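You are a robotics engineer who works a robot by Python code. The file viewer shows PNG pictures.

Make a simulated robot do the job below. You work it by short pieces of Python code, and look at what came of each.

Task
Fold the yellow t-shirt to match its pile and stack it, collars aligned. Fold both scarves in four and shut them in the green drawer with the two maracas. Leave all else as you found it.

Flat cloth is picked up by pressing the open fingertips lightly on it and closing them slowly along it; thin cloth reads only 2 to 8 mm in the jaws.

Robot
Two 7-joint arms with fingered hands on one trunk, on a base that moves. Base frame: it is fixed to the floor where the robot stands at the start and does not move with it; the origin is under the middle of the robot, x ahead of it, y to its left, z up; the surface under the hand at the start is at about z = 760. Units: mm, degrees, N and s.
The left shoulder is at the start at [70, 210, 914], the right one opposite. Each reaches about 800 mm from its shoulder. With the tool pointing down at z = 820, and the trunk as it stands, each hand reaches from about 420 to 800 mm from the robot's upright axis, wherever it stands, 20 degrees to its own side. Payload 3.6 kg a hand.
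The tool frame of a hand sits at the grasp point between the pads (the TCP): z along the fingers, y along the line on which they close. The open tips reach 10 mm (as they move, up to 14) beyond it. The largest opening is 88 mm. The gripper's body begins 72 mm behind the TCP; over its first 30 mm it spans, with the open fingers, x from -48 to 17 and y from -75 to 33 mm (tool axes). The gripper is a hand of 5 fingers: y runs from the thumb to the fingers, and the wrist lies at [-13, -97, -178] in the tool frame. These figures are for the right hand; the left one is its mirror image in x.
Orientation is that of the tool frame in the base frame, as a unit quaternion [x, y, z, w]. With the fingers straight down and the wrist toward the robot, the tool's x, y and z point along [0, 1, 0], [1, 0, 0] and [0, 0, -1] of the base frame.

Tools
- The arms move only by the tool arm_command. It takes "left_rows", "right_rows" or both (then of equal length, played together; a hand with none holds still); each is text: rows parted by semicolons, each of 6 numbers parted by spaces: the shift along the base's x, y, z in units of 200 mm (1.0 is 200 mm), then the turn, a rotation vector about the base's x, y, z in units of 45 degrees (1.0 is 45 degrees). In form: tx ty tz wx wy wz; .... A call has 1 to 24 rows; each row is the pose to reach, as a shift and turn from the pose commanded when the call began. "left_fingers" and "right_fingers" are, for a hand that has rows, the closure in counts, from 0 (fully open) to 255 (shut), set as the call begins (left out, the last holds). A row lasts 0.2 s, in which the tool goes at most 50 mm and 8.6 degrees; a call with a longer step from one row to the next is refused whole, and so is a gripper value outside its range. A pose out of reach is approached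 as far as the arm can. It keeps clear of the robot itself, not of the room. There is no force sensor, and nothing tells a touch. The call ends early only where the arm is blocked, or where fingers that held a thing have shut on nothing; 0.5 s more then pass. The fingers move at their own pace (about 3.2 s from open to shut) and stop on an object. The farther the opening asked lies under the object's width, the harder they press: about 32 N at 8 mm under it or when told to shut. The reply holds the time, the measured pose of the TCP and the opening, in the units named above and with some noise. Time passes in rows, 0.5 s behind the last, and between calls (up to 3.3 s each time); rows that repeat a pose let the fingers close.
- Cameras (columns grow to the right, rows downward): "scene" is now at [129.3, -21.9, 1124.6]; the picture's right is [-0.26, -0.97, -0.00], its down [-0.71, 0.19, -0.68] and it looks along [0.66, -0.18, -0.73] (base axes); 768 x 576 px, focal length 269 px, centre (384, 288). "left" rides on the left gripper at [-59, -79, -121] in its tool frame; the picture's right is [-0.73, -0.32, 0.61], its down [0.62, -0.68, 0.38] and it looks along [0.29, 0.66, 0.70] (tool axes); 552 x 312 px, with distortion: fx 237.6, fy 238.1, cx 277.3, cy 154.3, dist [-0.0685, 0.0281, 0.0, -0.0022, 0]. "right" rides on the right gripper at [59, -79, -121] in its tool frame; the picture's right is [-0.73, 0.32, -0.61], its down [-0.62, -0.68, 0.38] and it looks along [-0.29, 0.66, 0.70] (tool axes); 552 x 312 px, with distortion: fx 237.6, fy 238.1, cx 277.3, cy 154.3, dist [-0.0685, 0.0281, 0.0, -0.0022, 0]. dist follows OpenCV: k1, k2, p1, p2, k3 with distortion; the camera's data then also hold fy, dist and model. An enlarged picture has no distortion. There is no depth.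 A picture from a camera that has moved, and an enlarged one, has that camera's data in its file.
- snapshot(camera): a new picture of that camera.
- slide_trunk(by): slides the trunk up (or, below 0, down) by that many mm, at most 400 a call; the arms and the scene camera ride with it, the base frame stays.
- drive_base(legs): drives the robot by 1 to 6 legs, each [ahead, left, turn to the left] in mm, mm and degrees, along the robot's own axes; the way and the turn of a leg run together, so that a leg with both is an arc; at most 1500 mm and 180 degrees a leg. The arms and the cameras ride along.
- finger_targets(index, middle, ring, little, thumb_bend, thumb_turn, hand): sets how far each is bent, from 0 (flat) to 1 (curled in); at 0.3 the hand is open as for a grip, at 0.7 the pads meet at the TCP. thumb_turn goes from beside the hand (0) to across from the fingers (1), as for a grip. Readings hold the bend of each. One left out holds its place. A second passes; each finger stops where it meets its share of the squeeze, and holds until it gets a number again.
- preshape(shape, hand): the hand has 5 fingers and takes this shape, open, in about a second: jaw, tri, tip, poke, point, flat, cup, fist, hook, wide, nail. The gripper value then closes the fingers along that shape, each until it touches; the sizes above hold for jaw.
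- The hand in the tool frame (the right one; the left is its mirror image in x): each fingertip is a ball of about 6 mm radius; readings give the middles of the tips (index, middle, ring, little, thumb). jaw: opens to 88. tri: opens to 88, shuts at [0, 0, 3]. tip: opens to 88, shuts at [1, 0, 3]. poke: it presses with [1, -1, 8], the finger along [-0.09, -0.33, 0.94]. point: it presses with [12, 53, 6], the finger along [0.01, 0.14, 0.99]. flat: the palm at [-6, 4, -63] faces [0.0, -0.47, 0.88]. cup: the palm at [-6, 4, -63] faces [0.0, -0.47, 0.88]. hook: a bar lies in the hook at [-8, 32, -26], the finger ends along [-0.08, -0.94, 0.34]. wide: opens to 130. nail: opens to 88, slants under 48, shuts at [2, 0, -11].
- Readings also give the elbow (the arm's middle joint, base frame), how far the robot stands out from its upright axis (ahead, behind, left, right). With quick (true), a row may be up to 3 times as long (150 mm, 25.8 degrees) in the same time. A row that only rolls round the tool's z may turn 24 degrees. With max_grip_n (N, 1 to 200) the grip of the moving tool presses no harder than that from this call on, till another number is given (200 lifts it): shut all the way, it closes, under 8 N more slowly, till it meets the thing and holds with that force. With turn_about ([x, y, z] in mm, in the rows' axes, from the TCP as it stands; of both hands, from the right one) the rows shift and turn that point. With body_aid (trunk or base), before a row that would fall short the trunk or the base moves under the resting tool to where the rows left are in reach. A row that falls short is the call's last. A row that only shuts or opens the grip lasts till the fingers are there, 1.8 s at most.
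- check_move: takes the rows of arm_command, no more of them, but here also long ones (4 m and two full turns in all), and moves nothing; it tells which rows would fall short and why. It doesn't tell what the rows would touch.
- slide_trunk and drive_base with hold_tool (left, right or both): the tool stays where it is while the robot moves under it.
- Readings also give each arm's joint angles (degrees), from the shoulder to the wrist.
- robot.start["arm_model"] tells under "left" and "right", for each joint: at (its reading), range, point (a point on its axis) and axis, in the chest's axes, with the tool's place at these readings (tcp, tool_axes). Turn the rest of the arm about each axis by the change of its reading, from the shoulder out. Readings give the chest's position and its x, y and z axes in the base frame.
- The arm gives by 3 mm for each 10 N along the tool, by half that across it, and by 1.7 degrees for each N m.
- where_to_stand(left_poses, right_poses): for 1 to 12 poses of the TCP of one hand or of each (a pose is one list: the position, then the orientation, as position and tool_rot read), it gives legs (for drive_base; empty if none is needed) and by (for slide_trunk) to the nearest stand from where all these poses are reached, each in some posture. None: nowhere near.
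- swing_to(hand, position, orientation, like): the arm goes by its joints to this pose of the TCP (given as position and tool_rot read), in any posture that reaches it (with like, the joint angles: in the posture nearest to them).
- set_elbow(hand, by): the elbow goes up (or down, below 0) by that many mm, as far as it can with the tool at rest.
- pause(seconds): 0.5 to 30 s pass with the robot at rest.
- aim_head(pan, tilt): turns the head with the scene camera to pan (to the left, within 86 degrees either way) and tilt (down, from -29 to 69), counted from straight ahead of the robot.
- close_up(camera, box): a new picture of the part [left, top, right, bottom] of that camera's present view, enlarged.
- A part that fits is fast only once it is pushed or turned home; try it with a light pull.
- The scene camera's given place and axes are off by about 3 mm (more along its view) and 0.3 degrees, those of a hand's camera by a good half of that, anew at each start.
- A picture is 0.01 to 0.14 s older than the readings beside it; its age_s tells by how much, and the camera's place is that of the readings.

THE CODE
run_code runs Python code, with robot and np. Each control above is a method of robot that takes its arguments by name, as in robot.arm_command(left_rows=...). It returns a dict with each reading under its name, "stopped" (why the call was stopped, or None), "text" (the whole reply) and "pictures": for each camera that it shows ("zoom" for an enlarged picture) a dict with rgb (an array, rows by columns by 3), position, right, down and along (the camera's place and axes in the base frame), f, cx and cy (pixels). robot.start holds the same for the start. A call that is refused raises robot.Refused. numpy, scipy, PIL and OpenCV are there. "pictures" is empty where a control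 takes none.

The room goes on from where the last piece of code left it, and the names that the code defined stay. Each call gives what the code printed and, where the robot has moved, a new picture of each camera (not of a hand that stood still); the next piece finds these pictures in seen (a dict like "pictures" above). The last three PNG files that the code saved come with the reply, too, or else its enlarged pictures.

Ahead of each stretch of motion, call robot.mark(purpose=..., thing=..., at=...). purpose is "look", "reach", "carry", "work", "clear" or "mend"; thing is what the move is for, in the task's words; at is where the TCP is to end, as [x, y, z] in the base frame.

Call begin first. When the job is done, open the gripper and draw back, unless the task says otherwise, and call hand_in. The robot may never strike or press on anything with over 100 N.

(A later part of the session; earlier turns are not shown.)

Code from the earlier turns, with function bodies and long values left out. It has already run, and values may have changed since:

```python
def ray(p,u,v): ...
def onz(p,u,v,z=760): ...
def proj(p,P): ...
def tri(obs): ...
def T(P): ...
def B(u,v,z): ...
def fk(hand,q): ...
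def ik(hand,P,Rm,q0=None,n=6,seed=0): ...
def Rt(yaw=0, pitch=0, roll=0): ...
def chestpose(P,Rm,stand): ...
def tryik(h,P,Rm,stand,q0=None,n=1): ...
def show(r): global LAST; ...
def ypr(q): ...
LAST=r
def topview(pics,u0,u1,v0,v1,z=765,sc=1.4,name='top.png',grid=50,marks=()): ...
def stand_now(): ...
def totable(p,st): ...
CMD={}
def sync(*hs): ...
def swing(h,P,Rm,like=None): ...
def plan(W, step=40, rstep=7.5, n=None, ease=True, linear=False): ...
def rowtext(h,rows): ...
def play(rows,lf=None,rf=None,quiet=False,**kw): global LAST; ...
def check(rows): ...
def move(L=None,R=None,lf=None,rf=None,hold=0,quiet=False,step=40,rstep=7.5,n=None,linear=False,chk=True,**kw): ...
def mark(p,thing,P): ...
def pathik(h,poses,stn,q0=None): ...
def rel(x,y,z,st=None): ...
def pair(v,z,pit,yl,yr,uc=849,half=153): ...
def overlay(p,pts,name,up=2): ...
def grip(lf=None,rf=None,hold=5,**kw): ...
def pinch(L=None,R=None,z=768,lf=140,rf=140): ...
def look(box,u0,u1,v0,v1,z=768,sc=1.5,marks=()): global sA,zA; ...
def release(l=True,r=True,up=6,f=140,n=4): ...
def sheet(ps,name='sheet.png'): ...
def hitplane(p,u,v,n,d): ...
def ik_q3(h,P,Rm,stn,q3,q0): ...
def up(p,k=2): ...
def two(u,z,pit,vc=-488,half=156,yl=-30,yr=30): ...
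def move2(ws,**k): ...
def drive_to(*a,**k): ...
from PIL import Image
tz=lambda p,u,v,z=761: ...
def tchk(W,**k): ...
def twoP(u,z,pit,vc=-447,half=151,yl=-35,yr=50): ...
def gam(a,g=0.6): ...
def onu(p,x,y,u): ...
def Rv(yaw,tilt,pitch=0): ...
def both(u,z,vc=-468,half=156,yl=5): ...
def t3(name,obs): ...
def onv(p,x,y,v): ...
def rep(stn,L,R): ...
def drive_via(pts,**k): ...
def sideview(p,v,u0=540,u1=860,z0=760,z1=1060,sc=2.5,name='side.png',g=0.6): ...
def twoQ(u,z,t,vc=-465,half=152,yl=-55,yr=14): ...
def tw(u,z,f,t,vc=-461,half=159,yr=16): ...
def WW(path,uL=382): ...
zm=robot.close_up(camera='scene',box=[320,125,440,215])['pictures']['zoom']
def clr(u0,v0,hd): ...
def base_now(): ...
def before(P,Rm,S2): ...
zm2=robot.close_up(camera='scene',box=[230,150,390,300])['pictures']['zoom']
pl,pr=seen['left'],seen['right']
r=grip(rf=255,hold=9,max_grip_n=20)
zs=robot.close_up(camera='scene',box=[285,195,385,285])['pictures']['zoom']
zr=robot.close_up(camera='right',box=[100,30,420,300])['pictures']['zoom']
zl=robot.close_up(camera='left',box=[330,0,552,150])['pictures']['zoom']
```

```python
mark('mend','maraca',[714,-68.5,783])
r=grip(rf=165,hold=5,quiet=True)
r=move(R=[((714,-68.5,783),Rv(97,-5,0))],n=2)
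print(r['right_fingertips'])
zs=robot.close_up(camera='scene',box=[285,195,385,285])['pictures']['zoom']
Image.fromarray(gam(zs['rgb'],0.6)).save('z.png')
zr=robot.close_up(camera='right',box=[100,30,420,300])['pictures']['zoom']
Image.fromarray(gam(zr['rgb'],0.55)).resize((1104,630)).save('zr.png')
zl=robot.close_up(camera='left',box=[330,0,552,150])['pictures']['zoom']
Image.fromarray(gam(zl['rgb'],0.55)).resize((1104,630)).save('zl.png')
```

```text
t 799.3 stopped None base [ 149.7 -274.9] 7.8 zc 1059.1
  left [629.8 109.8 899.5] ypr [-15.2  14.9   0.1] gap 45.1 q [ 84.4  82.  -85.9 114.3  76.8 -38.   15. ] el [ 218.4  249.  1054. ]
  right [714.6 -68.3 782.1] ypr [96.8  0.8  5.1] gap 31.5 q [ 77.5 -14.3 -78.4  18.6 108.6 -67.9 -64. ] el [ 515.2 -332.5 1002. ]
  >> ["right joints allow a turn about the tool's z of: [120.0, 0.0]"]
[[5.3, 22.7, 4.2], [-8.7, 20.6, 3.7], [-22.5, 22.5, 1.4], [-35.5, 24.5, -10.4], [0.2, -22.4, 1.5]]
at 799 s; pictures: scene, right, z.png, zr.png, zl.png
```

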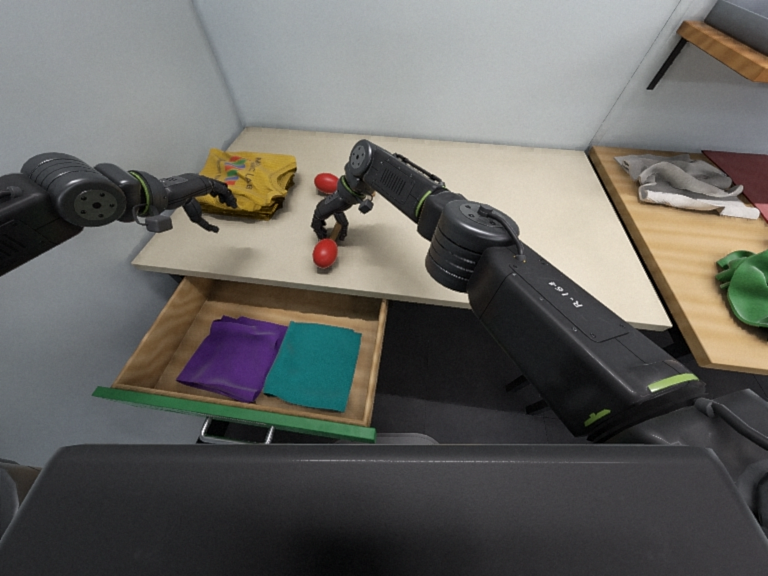

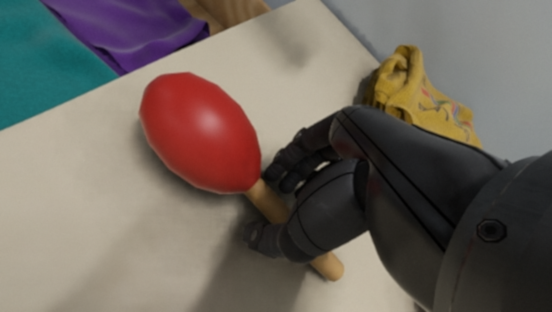

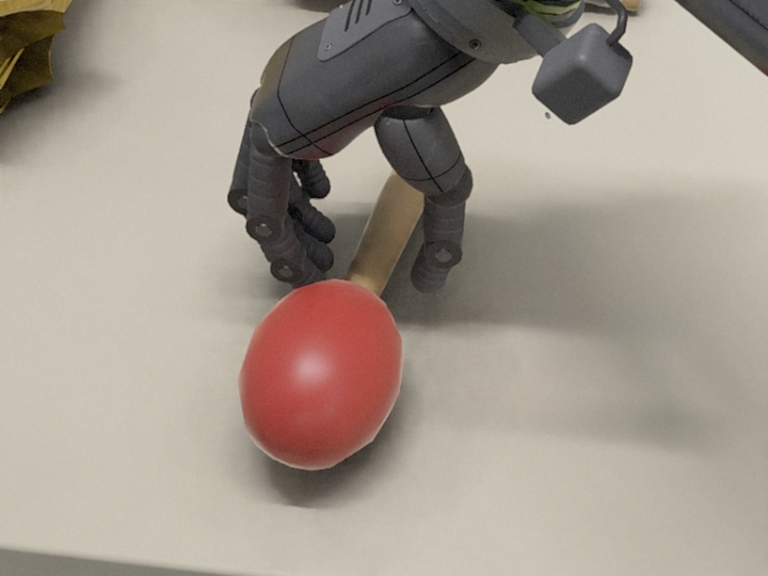

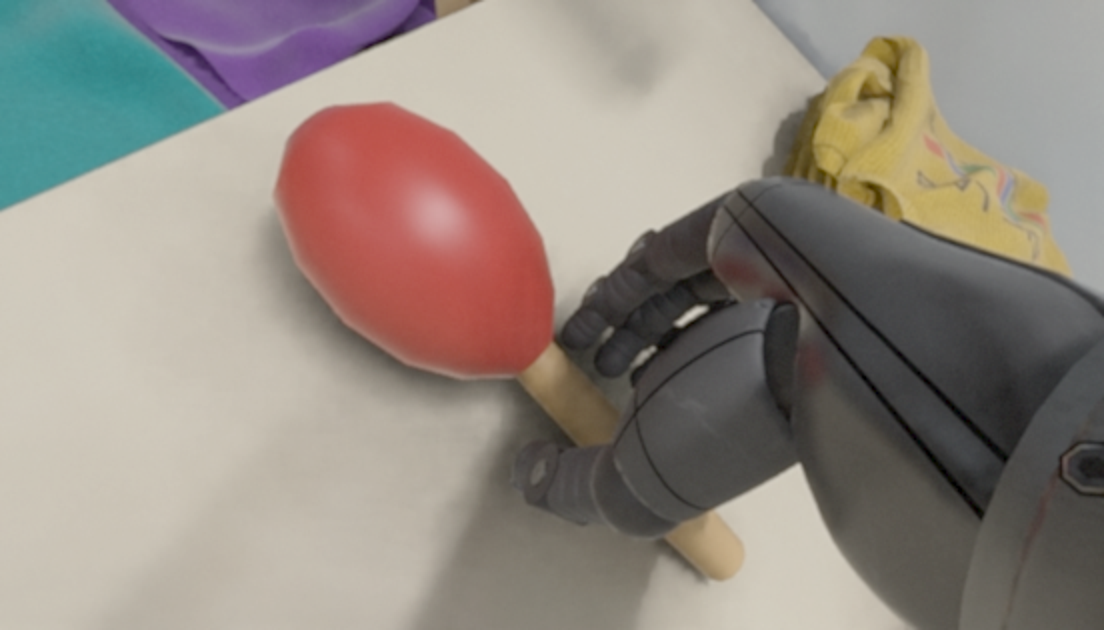

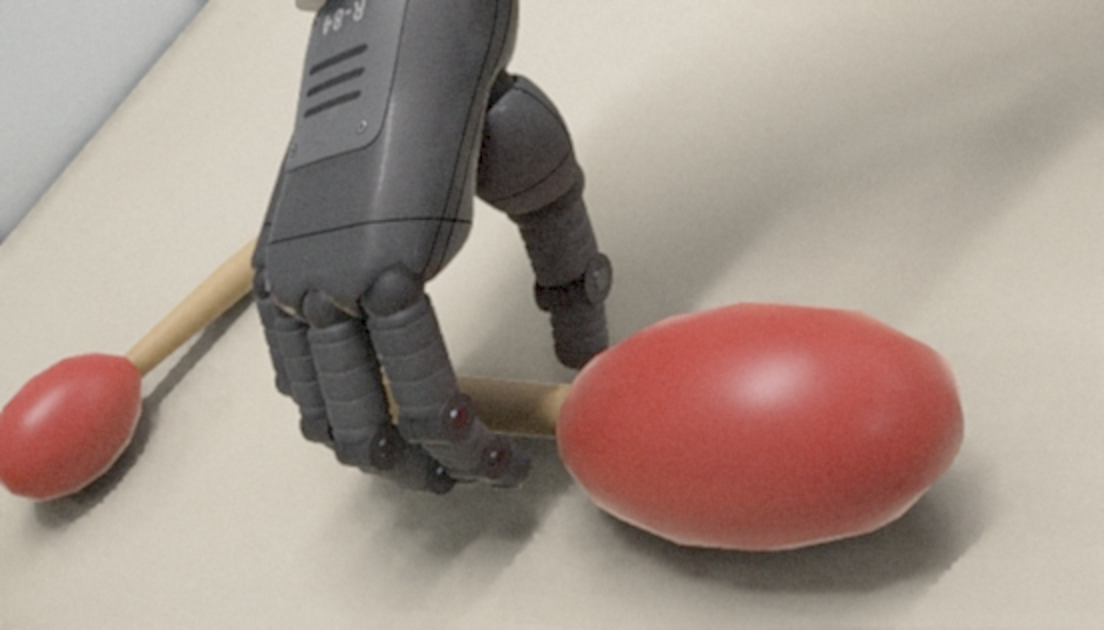

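```python
t3('neck',[(zr,538/2,358/2),(zl,560/2,412/2)])
t3('head',[(zr,415/2,240/2),(zl,765/2,426/2),(zs,321,373)])
t3('index',[(zr,578/2,333/2),(zl,508/2,466/2)])
t3('thumb',[(zl,581/2,345/2),(zs,428,275),(zr,535/2,468/2)])
print(tz(zr,724/2,559/2,769))
P,Rm=T(LAST['right_position']),CMD['right'][1]
for t in LAST['right_fingertips']: print(P+Rm@np.array(t))
```

```text
neck [703.5 -64.6 779.2] [1.7 1.7]
head [655.8 -67.2 787.7] [1.4 3.9 4.8]
index [708.8 -46.2 776.2] [0. 0.]
thumb [720.3 -90.2 777.4] [1.6 3.2 2. ]
[791.9 -70.7 769. ]
[706.3 -46.4 778.6]
[720.4 -46.8 777.9]
[734.  -43.3 779. ]
[747.6 -39.7 789.6]
[717.  -90.6 780.4]
at 799 s; pictures: none, as the robot has not moved
```

```python
r=move(R=[((720,-66.5,783.5),Rv(90,-2,0))],n=2,quiet=True)
r=grip(rf=255,hold=7,max_grip_n=15)
print(r['right_fingertips'],r['right_bend'])
zs=robot.close_up(camera='scene',box=[285,195,385,285])['pictures']['zoom']
Image.fromarray(gam(zs['rgb'],0.6)).save('z.png')
zl=robot.close_up(camera='left',box=[330,0,552,150])['pictures']['zoom']
Image.fromarray(gam(zl['rgb'],0.55)).resize((1104,630)).save('zl.png')
```

```text
t 803.2 stopped None base [ 149.7 -274.9] 7.8 zc 1059.1
  left [629.6 109.7 899.6] ypr [-15.2  14.9   0.1] gap 45.1 q [ 84.3  81.9 -85.9 114.2  76.8 -37.9  14.9] el [ 218.4  249.  1054. ]
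  right [719.7 -66.8 784.6] ypr [89.9  0.1  2. ] gap 7.8 q [ 77.1  -6.  -82.3  37.2 103.  -58.7 -47.4] el [ 531.3 -372.7  995. ]
  >> ["right joints allow a turn about the tool's z of: [110.0, 0.0]"]
[[5.0, 8.1, 2.9], [-9.7, 8.5, 2.7], [-23.5, 5.0, -0.3], [-35.6, 5.2, -10.6], [1.4, -13.9, 1.5]] [0.68, 0.69, 0.71, 0.71, 0.63, 1.0]
at 803 s; pictures: scene, right, z.png, zl.png
```

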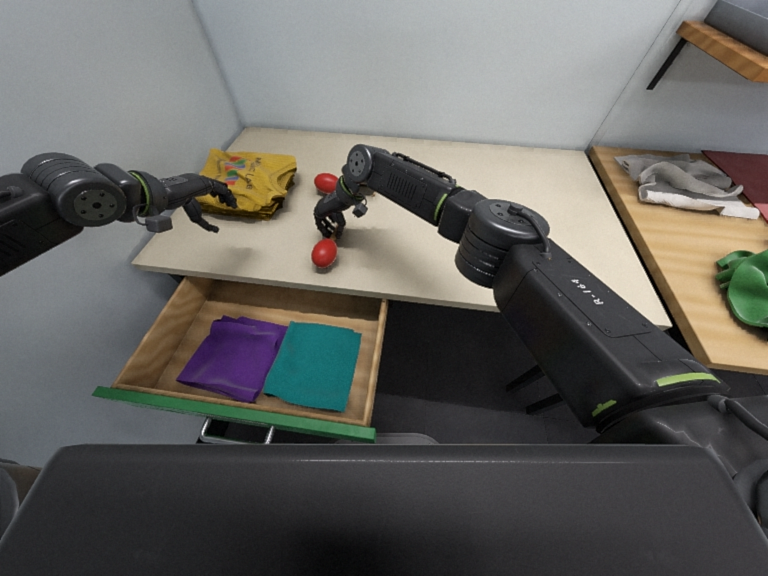

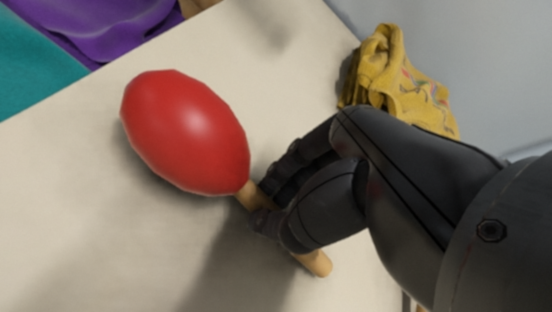

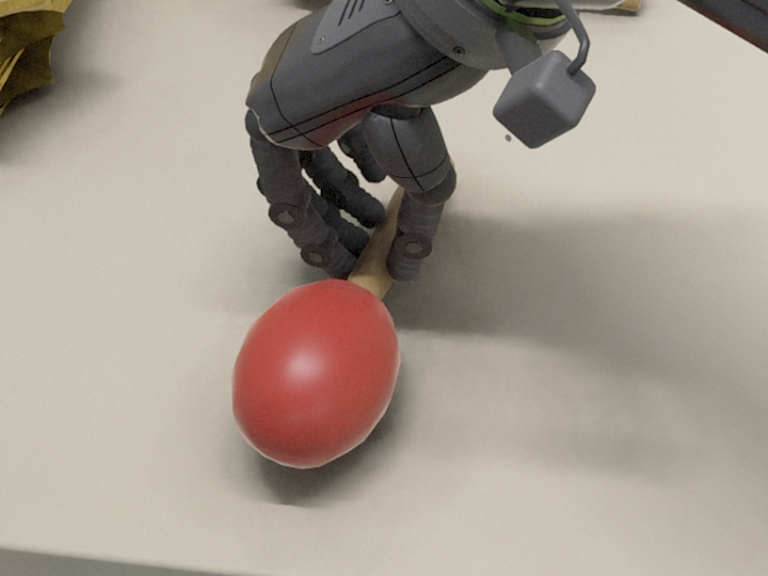

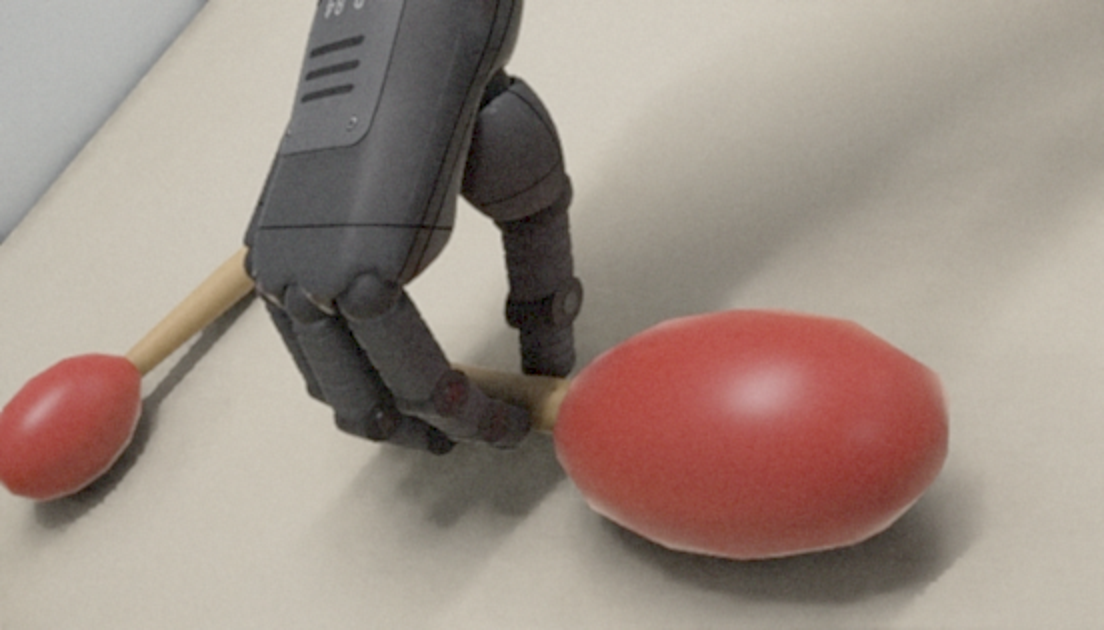

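```python
mark('carry','maraca',[720,-66,808])
r=move(R=[((720,-66.5,808),None)],step=8)
print(r['right_fingertips'],r['right_bend'])
zl=robot.close_up(camera='left',box=[330,0,552,150])['pictures']['zoom']
Image.fromarray(gam(zl['rgb'],0.55)).resize((1104,630)).save('zl.png')
```

```text
t 804.6 stopped None base [ 149.7 -274.9] 7.8 zc 1058.3
  left [629.8 109.8 899.6] ypr [-15.2  14.9   0.1] gap 45.1 q [ 84.4  82.  -85.8 114.3  76.9 -38.1  14.9] el [ 218.4  249.  1054. ]
  right [719.4 -66.3 807.6] ypr [89.9  0.1  2. ] gap 7.1 q [ 80.2  -4.6 -84.6  40.3 105.7 -59.1 -44.7] el [ 537.3 -379.4 1010. ]
  >> ["right joints allow a turn about the tool's z of: [110.0, -10.0]"]
[[5.0, 8.1, 2.9], [-8.5, 6.7, 3.6], [-23.9, 4.4, -0.1], [-35.6, 5.2, -10.6], [0.8, -12.4, 1.8]] [0.68, 0.69, 0.71, 0.71, 0.63, 1.0]
at 805 s; pictures: scene, right, zl.png
```

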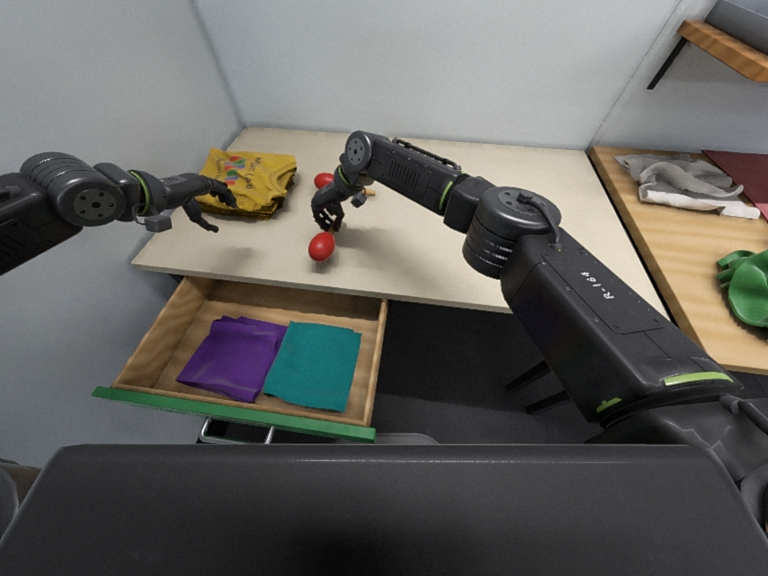

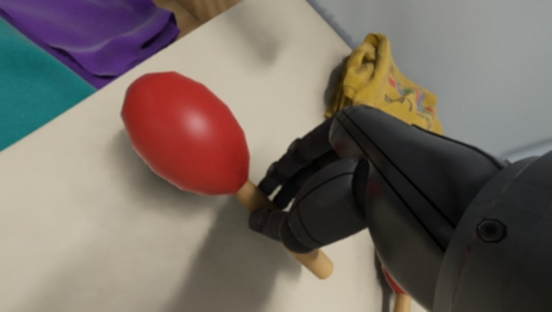

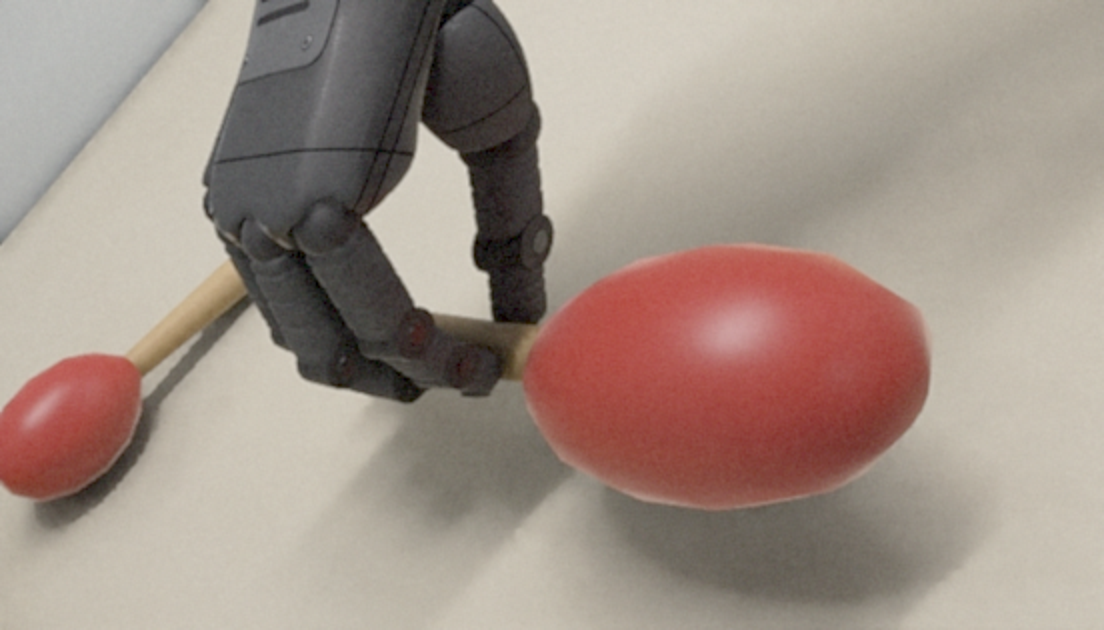

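```python
Rm2=Rt(1,20,7)
G2=np.array([913,-90,780.]);pre2=G2-Rm2[:,2]*42
WL=[((640,105,900),Rt(-14,15)),((700,75,893),Rt(-10,17,2)),((810,-15,865),Rt(-3,20,5)),(pre2,Rm2)]
WR=[((712,-110,845),Rt(75,2)),((700,-210,855),Rt(48,6)),((700,-270,850),Rt(25,10)),((700,-285,845),Rt(15,12))]
print(tchk({'left':WL,'right':WR}),pre2)
print(tchk({'left':WL+[(G2,Rm2)],'right':WR+[WR[-1]]}))
```

```text
['every row is in reach'] [898.8 -95.4 819.2]
['every row is in reach']
at 805 s; pictures: scene
```

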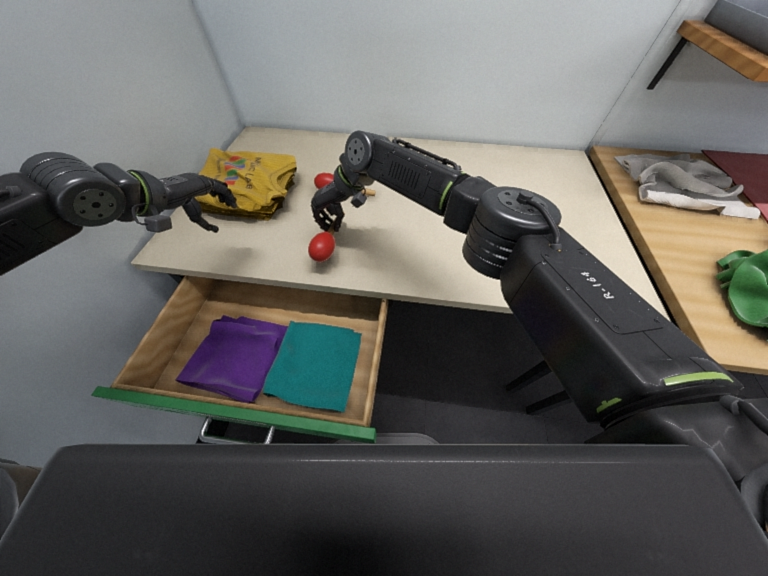

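```python
mark('reach','maraca',G2)
r=move(L=WL,R=WR,lf=150,step=30,rstep=6)
print(r['right_fingertips'])
zs=robot.close_up(camera='scene',box=[290,140,410,230])['pictures']['zoom']
Image.fromarray(gam(zs['rgb'],0.7)).save('z.png')
zl=robot.close_up(camera='left',box=[160,100,460,312])['pictures']['zoom']
Image.fromarray(gam(zl['rgb'],0.6)).resize((1104,630)).save('zl.png')
```

```text
t 806.3 stopped stopped in row 6 (right hand): the held thing left the tool; the commanded pose is now the measured one base [ 149.7 -274.9] 7.8 zc 1058.5
  left [666.8  92.4 897.2] ypr [-11.8  16.    0.8] gap 36.7 q [ 83.5  74.7 -85.3 111.1  65.7 -39.5  27. ] el [ 256.3  242.7 1048.9]
  right [ 703.1 -166.2  852.6] ypr [60.5  4.3 -0.3] gap 0.0 q [ 91.   25.5 -97.5  91.7  77.  -43.2  20.1] el [ 549.5 -538.8 1060. ]
  >> ["left joints allow a turn about the tool's z of: [90.0, -140.0]", "right joints allow a turn about the tool's z of: [120.0, -70.0]", 'stopped in row 6 (right hand): the held thing left the tool; the commanded pose is now the measured one']
!! stopped/short, err 308.4876901496803
Traceback (most recent call last):
  File "code255", line 3, in <module>
    r=move(L=WL,R=WR,lf=150,step=30,rstep=6)
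  File "code12", line 72, in move
    return play(rows,lf,rf,quiet,**kw)
  File "code12", line 54, in play
    show(r);print('!! stopped/short, err',err);sync(*rows);raise RuntimeError('stopped')
                                                           ^^^^^^^^^^^^^^^^^^^^^^^^^^^^^
RuntimeError: stopped
at 806 s; pictures: scene, right, left
```

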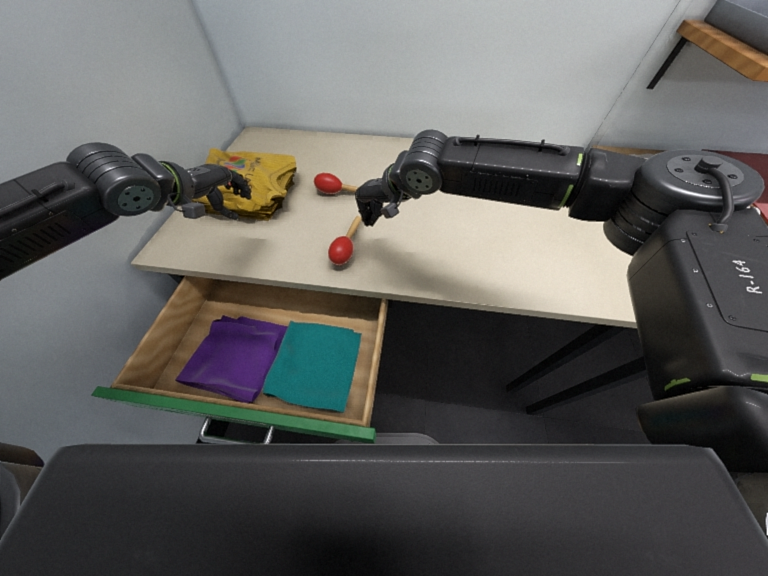

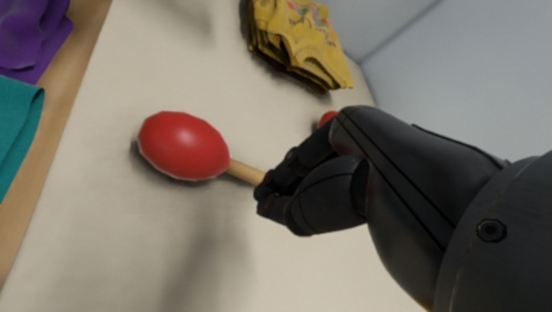

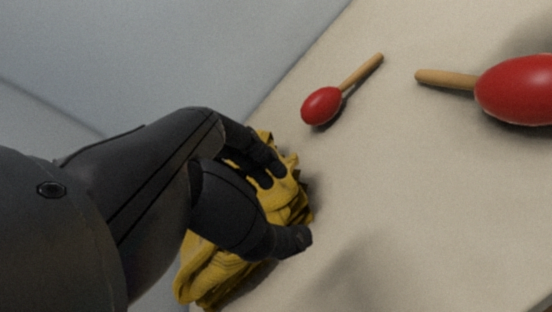

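```python
sync()
pl=robot.snapshot(camera='left')['pictures']['left'];pr=robot.snapshot(camera='right')['pictures']['right']
zs=robot.close_up(camera='scene',box=[295,160,415,280])['pictures']['zoom']
Image.fromarray(zs['rgb']).save('z.png')
Image.fromarray(pl['rgb']).resize((1104,624)).save('zl.png');Image.fromarray(pr['rgb']).resize((1104,624)).save('zr.png')
def redc(p,near=None):
    import cv2
    a=p['rgb'].astype(int);m=((a[...,0]>a[...,1]*1.9+8)&(a[...,0]>a[...,2]*1.6+8)).astype(np.uint8)
    m=cv2.morphologyEx(m,cv2.MORPH_CLOSE,np.ones((5,5),np.uint8))
    cs,_=cv2.findContours(m,cv2.RETR_EXTERNAL,cv2.CHAIN_APPROX_NONE);out=[]
    for c in cs:
        if cv2.contourArea(c)>150:
            M=cv2.moments(cv2.convexHull(c));out.append((M['m10']/M['m00'],M['m01']/M['m00'],M['m00']))
    return out
for n,p in [('s',zs),('l',pl),('r',pr)]: print(n,[(round(x),round(y),round(a),tz(p,x,y,789)) for x,y,a in redc(p)])
```

```text
s [(315, 433, 12035, array([ 674.9, -100.2,  789. ])), (254, 111, 10160, array([917.6,  -6.4, 789. ]))]
l [(321, 105, 1038, array([910.2,  -4.9, 789. ])), (519, 89, 4114, array([676.1, -96.4, 789. ]))]
r [(183, 145, 4386, array([ 667.3, -102.3,  789. ]))]
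at 806 s; pictures: z.png, zl.png, zr.png
```

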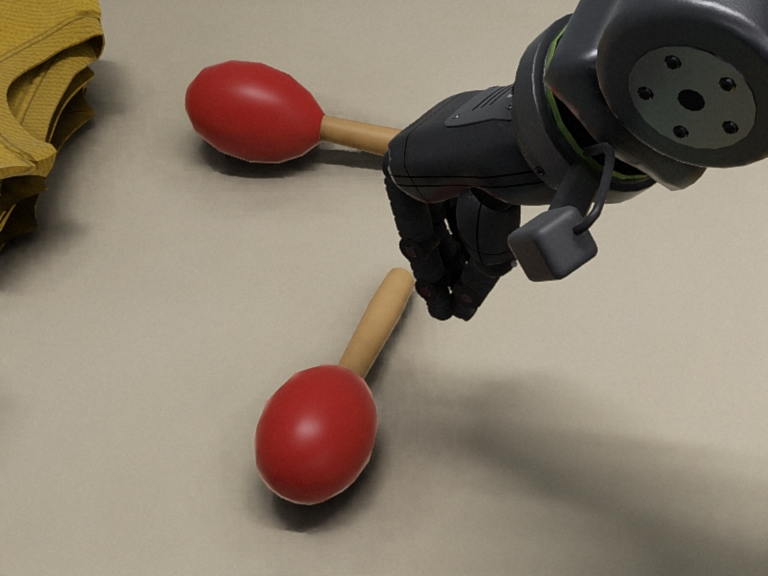

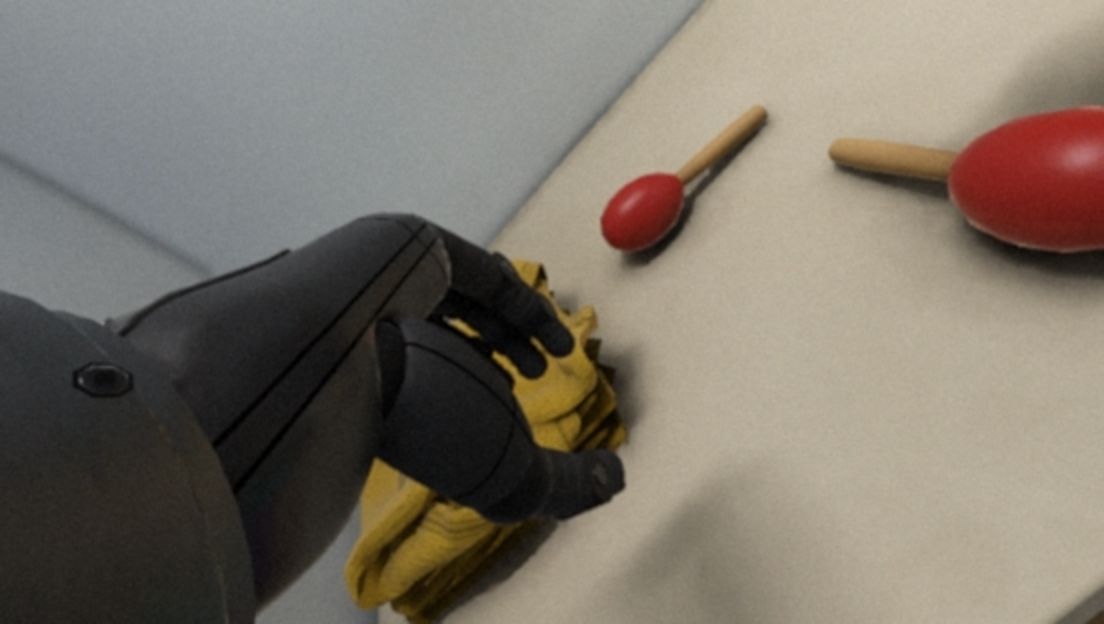

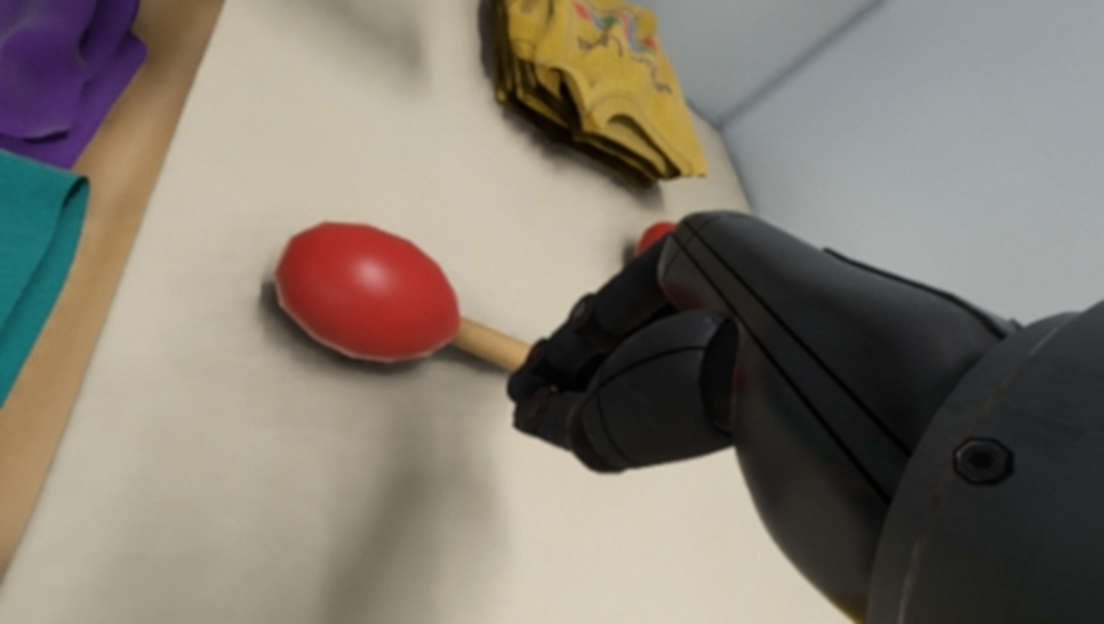

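```python
tip=tz(zs,402,277,769);hd1=np.array([671,-101,788.5]);d=(tip-hd1)[:2];yaw=90+np.degrees(np.arctan2(d[1],d[0]));print(tip,yaw)
d=np.r_[d/np.linalg.norm(d),0];G1=hd1-5*d+[0,0,-2.5];R1=Rt(yaw,0)
mark('mend','maraca',G1)
r=move(R=[(G1+[6,-12,66],Rt(yaw-4,1)),(G1+[0,0,52],R1)],rf=25,n=11,quiet=True)
r=move(R=[(G1,R1)],step=14)
print(r['right_fingertips'])
zs=robot.close_up(camera='scene',box=[295,190,395,280])['pictures']['zoom']
Image.fromarray(gam(zs['rgb'],0.6)).save('z.png')
```

```text
[ 810.7 -114.8  769. ] 84.36808618845916
t 811.2 stopped None base [ 149.7 -274.9] 7.8 zc 1060.7
  left [666.7  92.4 897.2] ypr [-11.9  16.1   0.9] gap 36.7 q [ 83.3  74.7 -85.4 111.2  65.2 -39.2  27.3] el [ 256.3  242.7 1050. ]
  right [ 667.2 -100.3  785.4] ypr [84.4 -0.1  0.1] gap 80.8 q [ 80.8  11.4 -94.2  74.5  93.2 -46.  -17.2] el [ 551.8 -463.5 1010. ]
  >> ["right joints allow a turn about the tool's z of: [120.0, -50.0]"]
[[4.8, 46.3, 3.2], [-8.7, 45.9, 3.3], [-23.3, 46.4, 0.2], [-35.5, 43.5, -13.0], [0.2, -46.8, 1.7]]
at 811 s; pictures: scene, right, z.png
```

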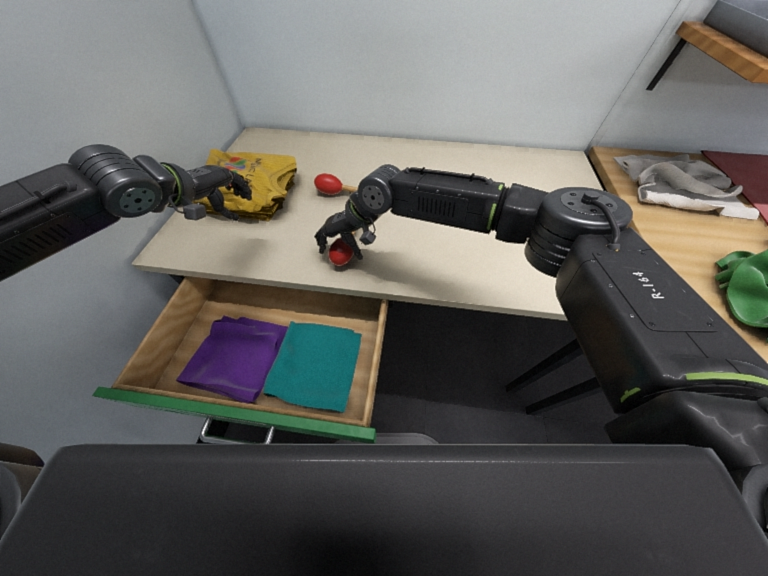

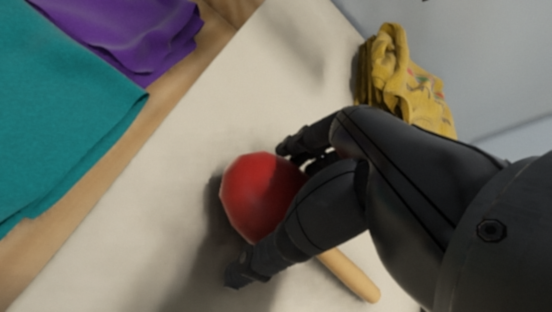

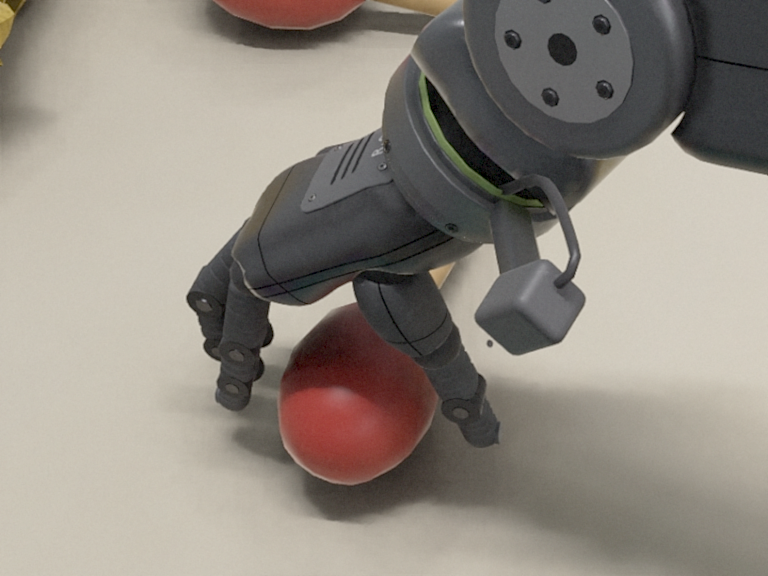

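```python
r=grip(rf=255,hold=6,max_grip_n=14)
print(r['right_fingertips'],r['right_bend']);c0=redc(r['pictures']['right'])
mark('carry','maraca',G1+[0,0,16])
r=move(R=[(G1+[0,0,16],None)],step=8)
print(r['right_fingertips'],r['right_bend']);print(c0,redc(r['pictures']['right']))
zs=robot.close_up(camera='scene',box=[295,190,395,280])['pictures']['zoom']
Image.fromarray(gam(zs['rgb'],0.6)).save('z.png')
zl=robot.close_up(camera='left',box=[380,0,552,150])['pictures']['zoom']
Image.fromarray(gam(zl['rgb'],0.55)).resize((1104,630)).save('zl.png')
```

```text
t 814.4 stopped None base [ 149.7 -274.9] 7.8 zc 1060.7
  left [666.7  92.5 897.2] ypr [-11.9  16.1   0.9] gap 36.7 q [ 83.3  74.7 -85.4 111.2  65.2 -39.2  27.3] el [ 256.3  242.7 1050. ]
  right [ 667.3 -100.1  785.4] ypr [84.4 -0.1  0.1] gap 46.2 q [ 80.8  11.4 -94.2  74.6  93.2 -45.9 -17.2] el [ 551.8 -463.5 1010. ]
  >> ["right joints allow a turn about the tool's z of: [120.0, -50.0]"]
[[4.8, 27.9, 2.5], [-9.6, 28.9, 2.7], [-23.3, 27.4, -0.4], [-35.0, 35.4, -10.0], [0.6, -30.5, 2.7]] [0.5, 0.49, 0.51, 0.45, 0.49, 0.99]
Traceback (most recent call last):
  File "code258", line 3, in <module>
    print(r['right_fingertips'],r['right_bend']);c0=redc(r['pictures']['right'])
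                                                         ~~~~~~~~~~~~~^^^^^^^^^
KeyError: 'right'
at 814 s; pictures: scene, right
```

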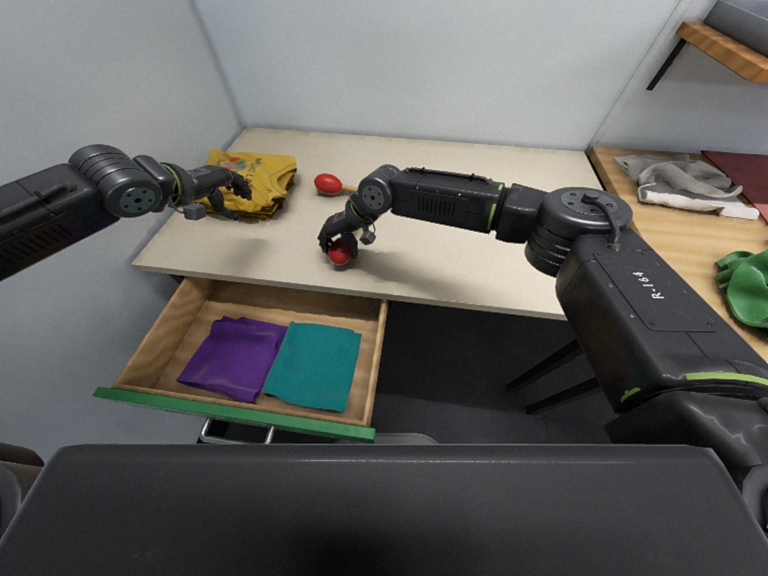

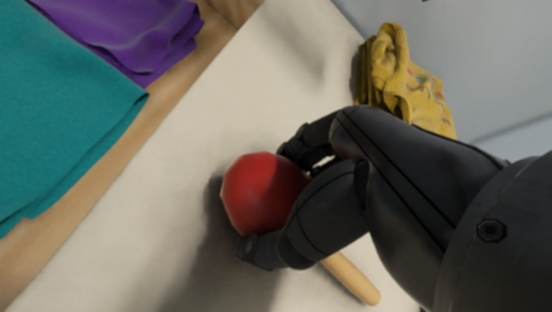

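```python
p0=seen['right'];c0=redc(p0)
mark('carry','maraca',G1+[0,0,20])
r=move(R=[(G1+[0,0,20],None)],step=8)
pr=robot.snapshot(camera='right')['pictures']['right']
print(r['right_fingertips'],r['right_bend']);print(c0,redc(pr))
zs=robot.close_up(camera='scene',box=[295,190,395,280])['pictures']['zoom']
Image.fromarray(gam(zs['rgb'],0.6)).save('z.png')
zl=robot.close_up(camera='left',box=[380,0,552,150])['pictures']['zoom']
Image.fromarray(gam(zl['rgb'],0.55)).resize((1104,630)).save('zl.png')
```

```text
t 815.6 stopped None base [ 149.7 -274.9] 7.8 zc 1060.7
  left [666.7  92.5 897.1] ypr [-11.9  16.1   0.9] gap 36.7 q [ 83.3  74.7 -85.4 111.2  65.2 -39.2  27.3] el [ 256.3  242.7 1050. ]
  right [667.3 -99.5 805.2] ypr [84.4 -0.1  0.1] gap 46.2 q [ 82.5  11.7 -93.   75.6  93.7 -47.8 -16.2] el [ 553.3 -465.2 1019. ]
  >> ["right joints allow a turn about the tool's z of: [120.0, -50.0]"]
[[4.8, 27.9, 2.5], [-7.9, 30.3, 3.5], [-23.3, 27.4, -0.4], [-35.0, 35.4, -10.0], [-0.1, -31.1, 3.0]] [0.5, 0.48, 0.5, 0.45, 0.48, 1.0]
[(262.2883011190234, 192.24120040691759, 4915.0)] [(262.5492764085112, 192.70306967790725, 4848.5)]
at 816 s; pictures: scene, right, z.png, zl.png
```

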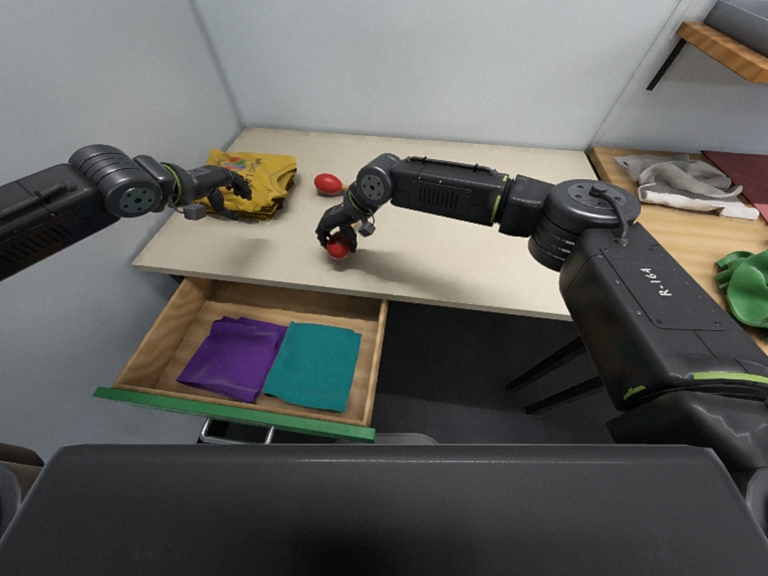

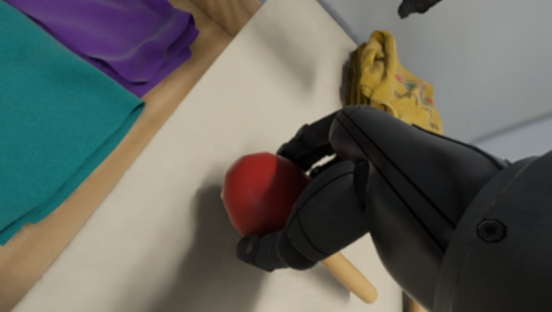

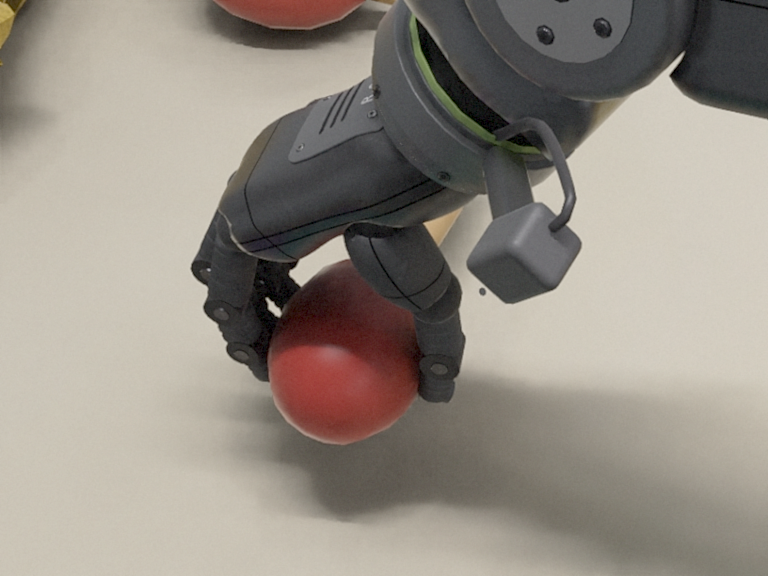

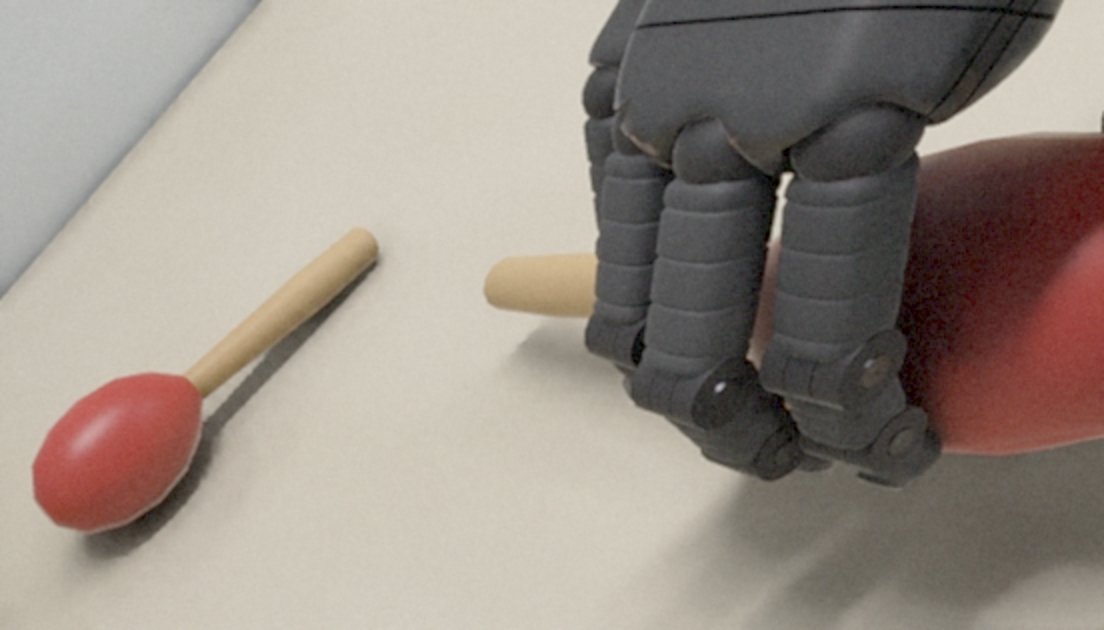

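```python
Rm2=Rt(1,18,0)
G2=np.array([914.3,-10.5,786.]);pre2=G2-Rm2[:,2]*55
WL=[((680,88,897),Rt(-11,16)),((740,62,890),Rt(-8,17)),((830,18,868),Rt(-3,18)),(pre2,Rm2)]
WR=[((672,-140,830),Rt(70,2)),((685,-215,835),Rt(46,6)),((695,-255,835),Rt(25,10)),((700,-265,832),Rt(14,12))]
print(tchk({'left':WL+[(G2,Rm2)],'right':WR+[WR[-1]]}))
mark('reach','maraca',G2)
r=move(L=WL,R=WR,lf=32,step=30,rstep=6)
print(r['right_fingertips'])
pl=robot.snapshot(camera='left')['pictures']['left'];pr=robot.snapshot(camera='right')['pictures']['right']
print(redc(pr),[(round(x),round(y),round(a),tz(pl,x,y,788.5)) for x,y,a in redc(pl)])
zs=robot.close_up(camera='scene',box=[270,130,390,220])['pictures']['zoom']
Image.fromarray(gam(zs['rgb'],0.7)).save('z.png')
```

```text
['every row is in reach']
t 819.6 stopped None base [ 149.7 -274.9] 7.8 zc 1058.7
  left [897.3 -10.9 838.5] ypr [ 0.9 17.9  0.1] gap 77.2 q [ 80.   22.2 -85.2  50.4  51.8 -35.7  37.8] el [ 464.6   71.3 1010. ]
  right [ 700.8 -264.5  831.8] ypr [14.1 12.1 -0.1] gap 46.2 q [ 83.9  36.6 -96.6 114.9  31.7 -72.6  84.2] el [ 528.8 -596.2 1028. ]
  >> ["left joints allow a turn about the tool's z of: [10.0, -60.0]", "right joints allow a turn about the tool's z of: [120.0, -50.0]"]
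[[4.8, 27.9, 2.5], [-7.9, 30.3, 3.5], [-23.3, 27.4, -0.4], [-35.0, 35.4, -10.0], [0.4, -31.8, 3.1]]
[(263.38246931114946, 191.16888167461363, 4928.5), (192.2314904623343, 7.860006466214031, 515.5)] [(325, 218, 4552, array([908.4, -12. , 788.5]))]
at 820 s; pictures: scene, right, left, z.png
```

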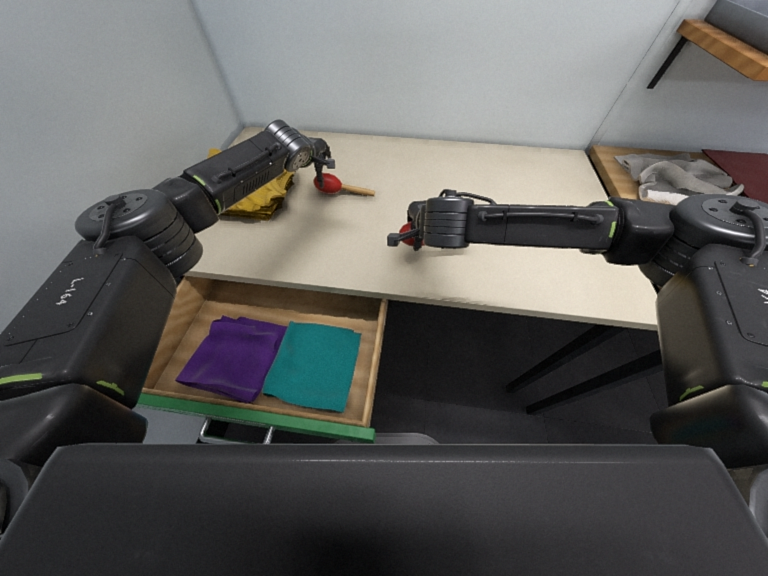

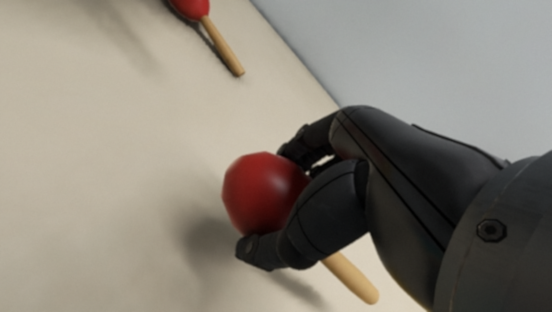

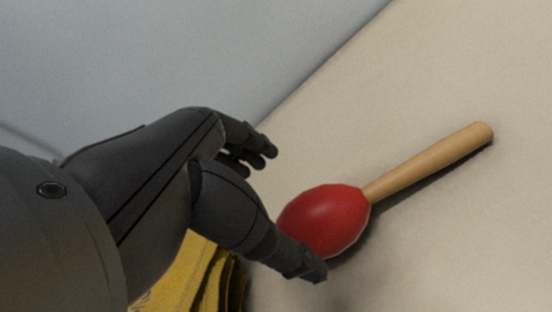

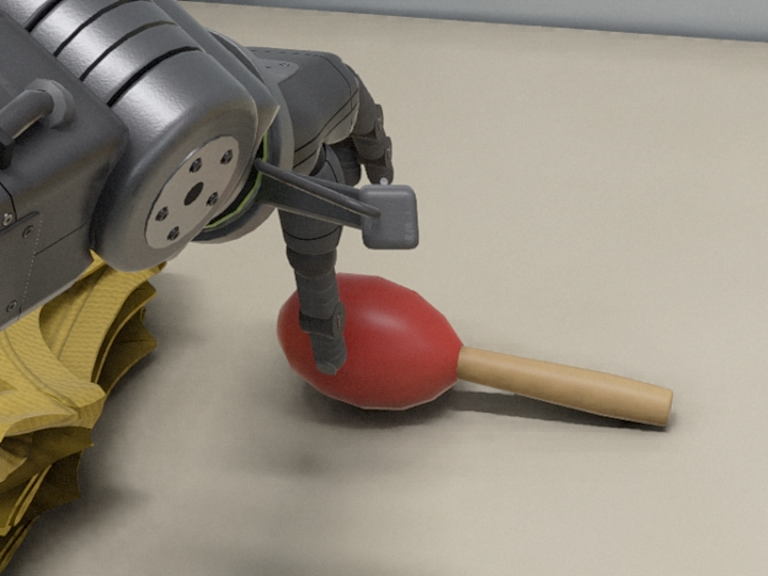

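```python
nk=t3('neck',[(pl,367,194),(zs,461,363)]);tp=t3('tip',[(pl,487,131),(zs,668,407)])
print(tz(pl,367,194,782.5),tz(pl,487,131,769),tz(zs,368,341,788.5))
G2=np.array([912.5,-11.5,785.5])
r=move(L=[(G2,Rm2)],step=14,quiet=True)
r=grip(lf=255,hold=6,max_grip_n=14)
print(r['left_fingertips'],r['left_bend'])
p0=robot.snapshot(camera='left')['pictures']['left']
mark('carry','maraca',G2+[-4,0,20])
r=move(L=[(G2+[-4,0,20],None)],step=8)
pl=robot.snapshot(camera='left')['pictures']['left'];pr=robot.snapshot(camera='right')['pictures']['right']
print(r['left_fingertips'],redc(p0),redc(pl),redc(pr))
zs=robot.close_up(camera='scene',box=[270,130,390,220])['pictures']['zoom']
Image.fromarray(gam(zs['rgb'],0.7)).save('z.png')
```

```text
neck [903.2 -50.8 791.3] [1.4 1.4]
tip [ 909.6 -139.7  770.3] [3.5 3.5]
[909.7 -48.3 782.5] [ 906.9 -137.6  769. ] [917.9  -6.1 788.5]
t 824.3 stopped None base [ 149.7 -274.9] 7.8 zc 1058.7
  left [912.7 -12.2 785.4] ypr [ 0.8 17.8  0. ] gap 46.6 q [ 75.4  13.2 -83.7  32.2  57.5 -27.   27.1] el [477.1  25.  985. ]
  right [ 700.7 -264.5  831.7] ypr [14.2 12.1 -0.1] gap 46.2 q [ 83.9  36.6 -96.6 114.9  31.7 -72.6  84.3] el [ 529.8 -595.9 1028. ]
  >> ["left joints allow a turn about the tool's z of: [0.0, -30.0]"]
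[[-5.6, 26.7, 3.4], [9.4, 27.5, 3.3], [23.3, 25.4, -0.2], [35.8, 22.8, -10.6], [-0.8, -33.1, 3.1]] [0.52, 0.51, 0.52, 0.57, 0.47, 0.99]
t 825.5 stopped None base [ 149.7 -274.9] 7.8 zc 1058.7
  left [908.4 -12.2 805.4] ypr [ 0.9 17.8  0.2] gap 46.6 q [ 76.9  16.8 -83.7  39.8  53.8 -30.7  32.1] el [473.1  43.6 994. ]
  right [ 700.7 -264.5  831.7] ypr [14.1 12.1 -0.1] gap 46.2 q [ 83.9  36.6 -96.6 114.9  31.7 -72.6  84.2] el [ 528.8 -596.2 1028. ]
  >> ["left joints allow a turn about the tool's z of: [0.0, -40.0]"]
[[-5.6, 26.7, 3.4], [9.4, 27.5, 3.3], [22.9, 27.3, 0.0], [35.8, 22.8, -10.6], [0.1, -33.2, 3.2]] [(293.40699559879545, 194.0520533439227, 5036.5)] [(293.3093125657203, 194.75354889589906, 5072.0)] [(263.2562853179034, 191.14732852840658, 4925.5)]
at 826 s; pictures: scene, left, z.png
```

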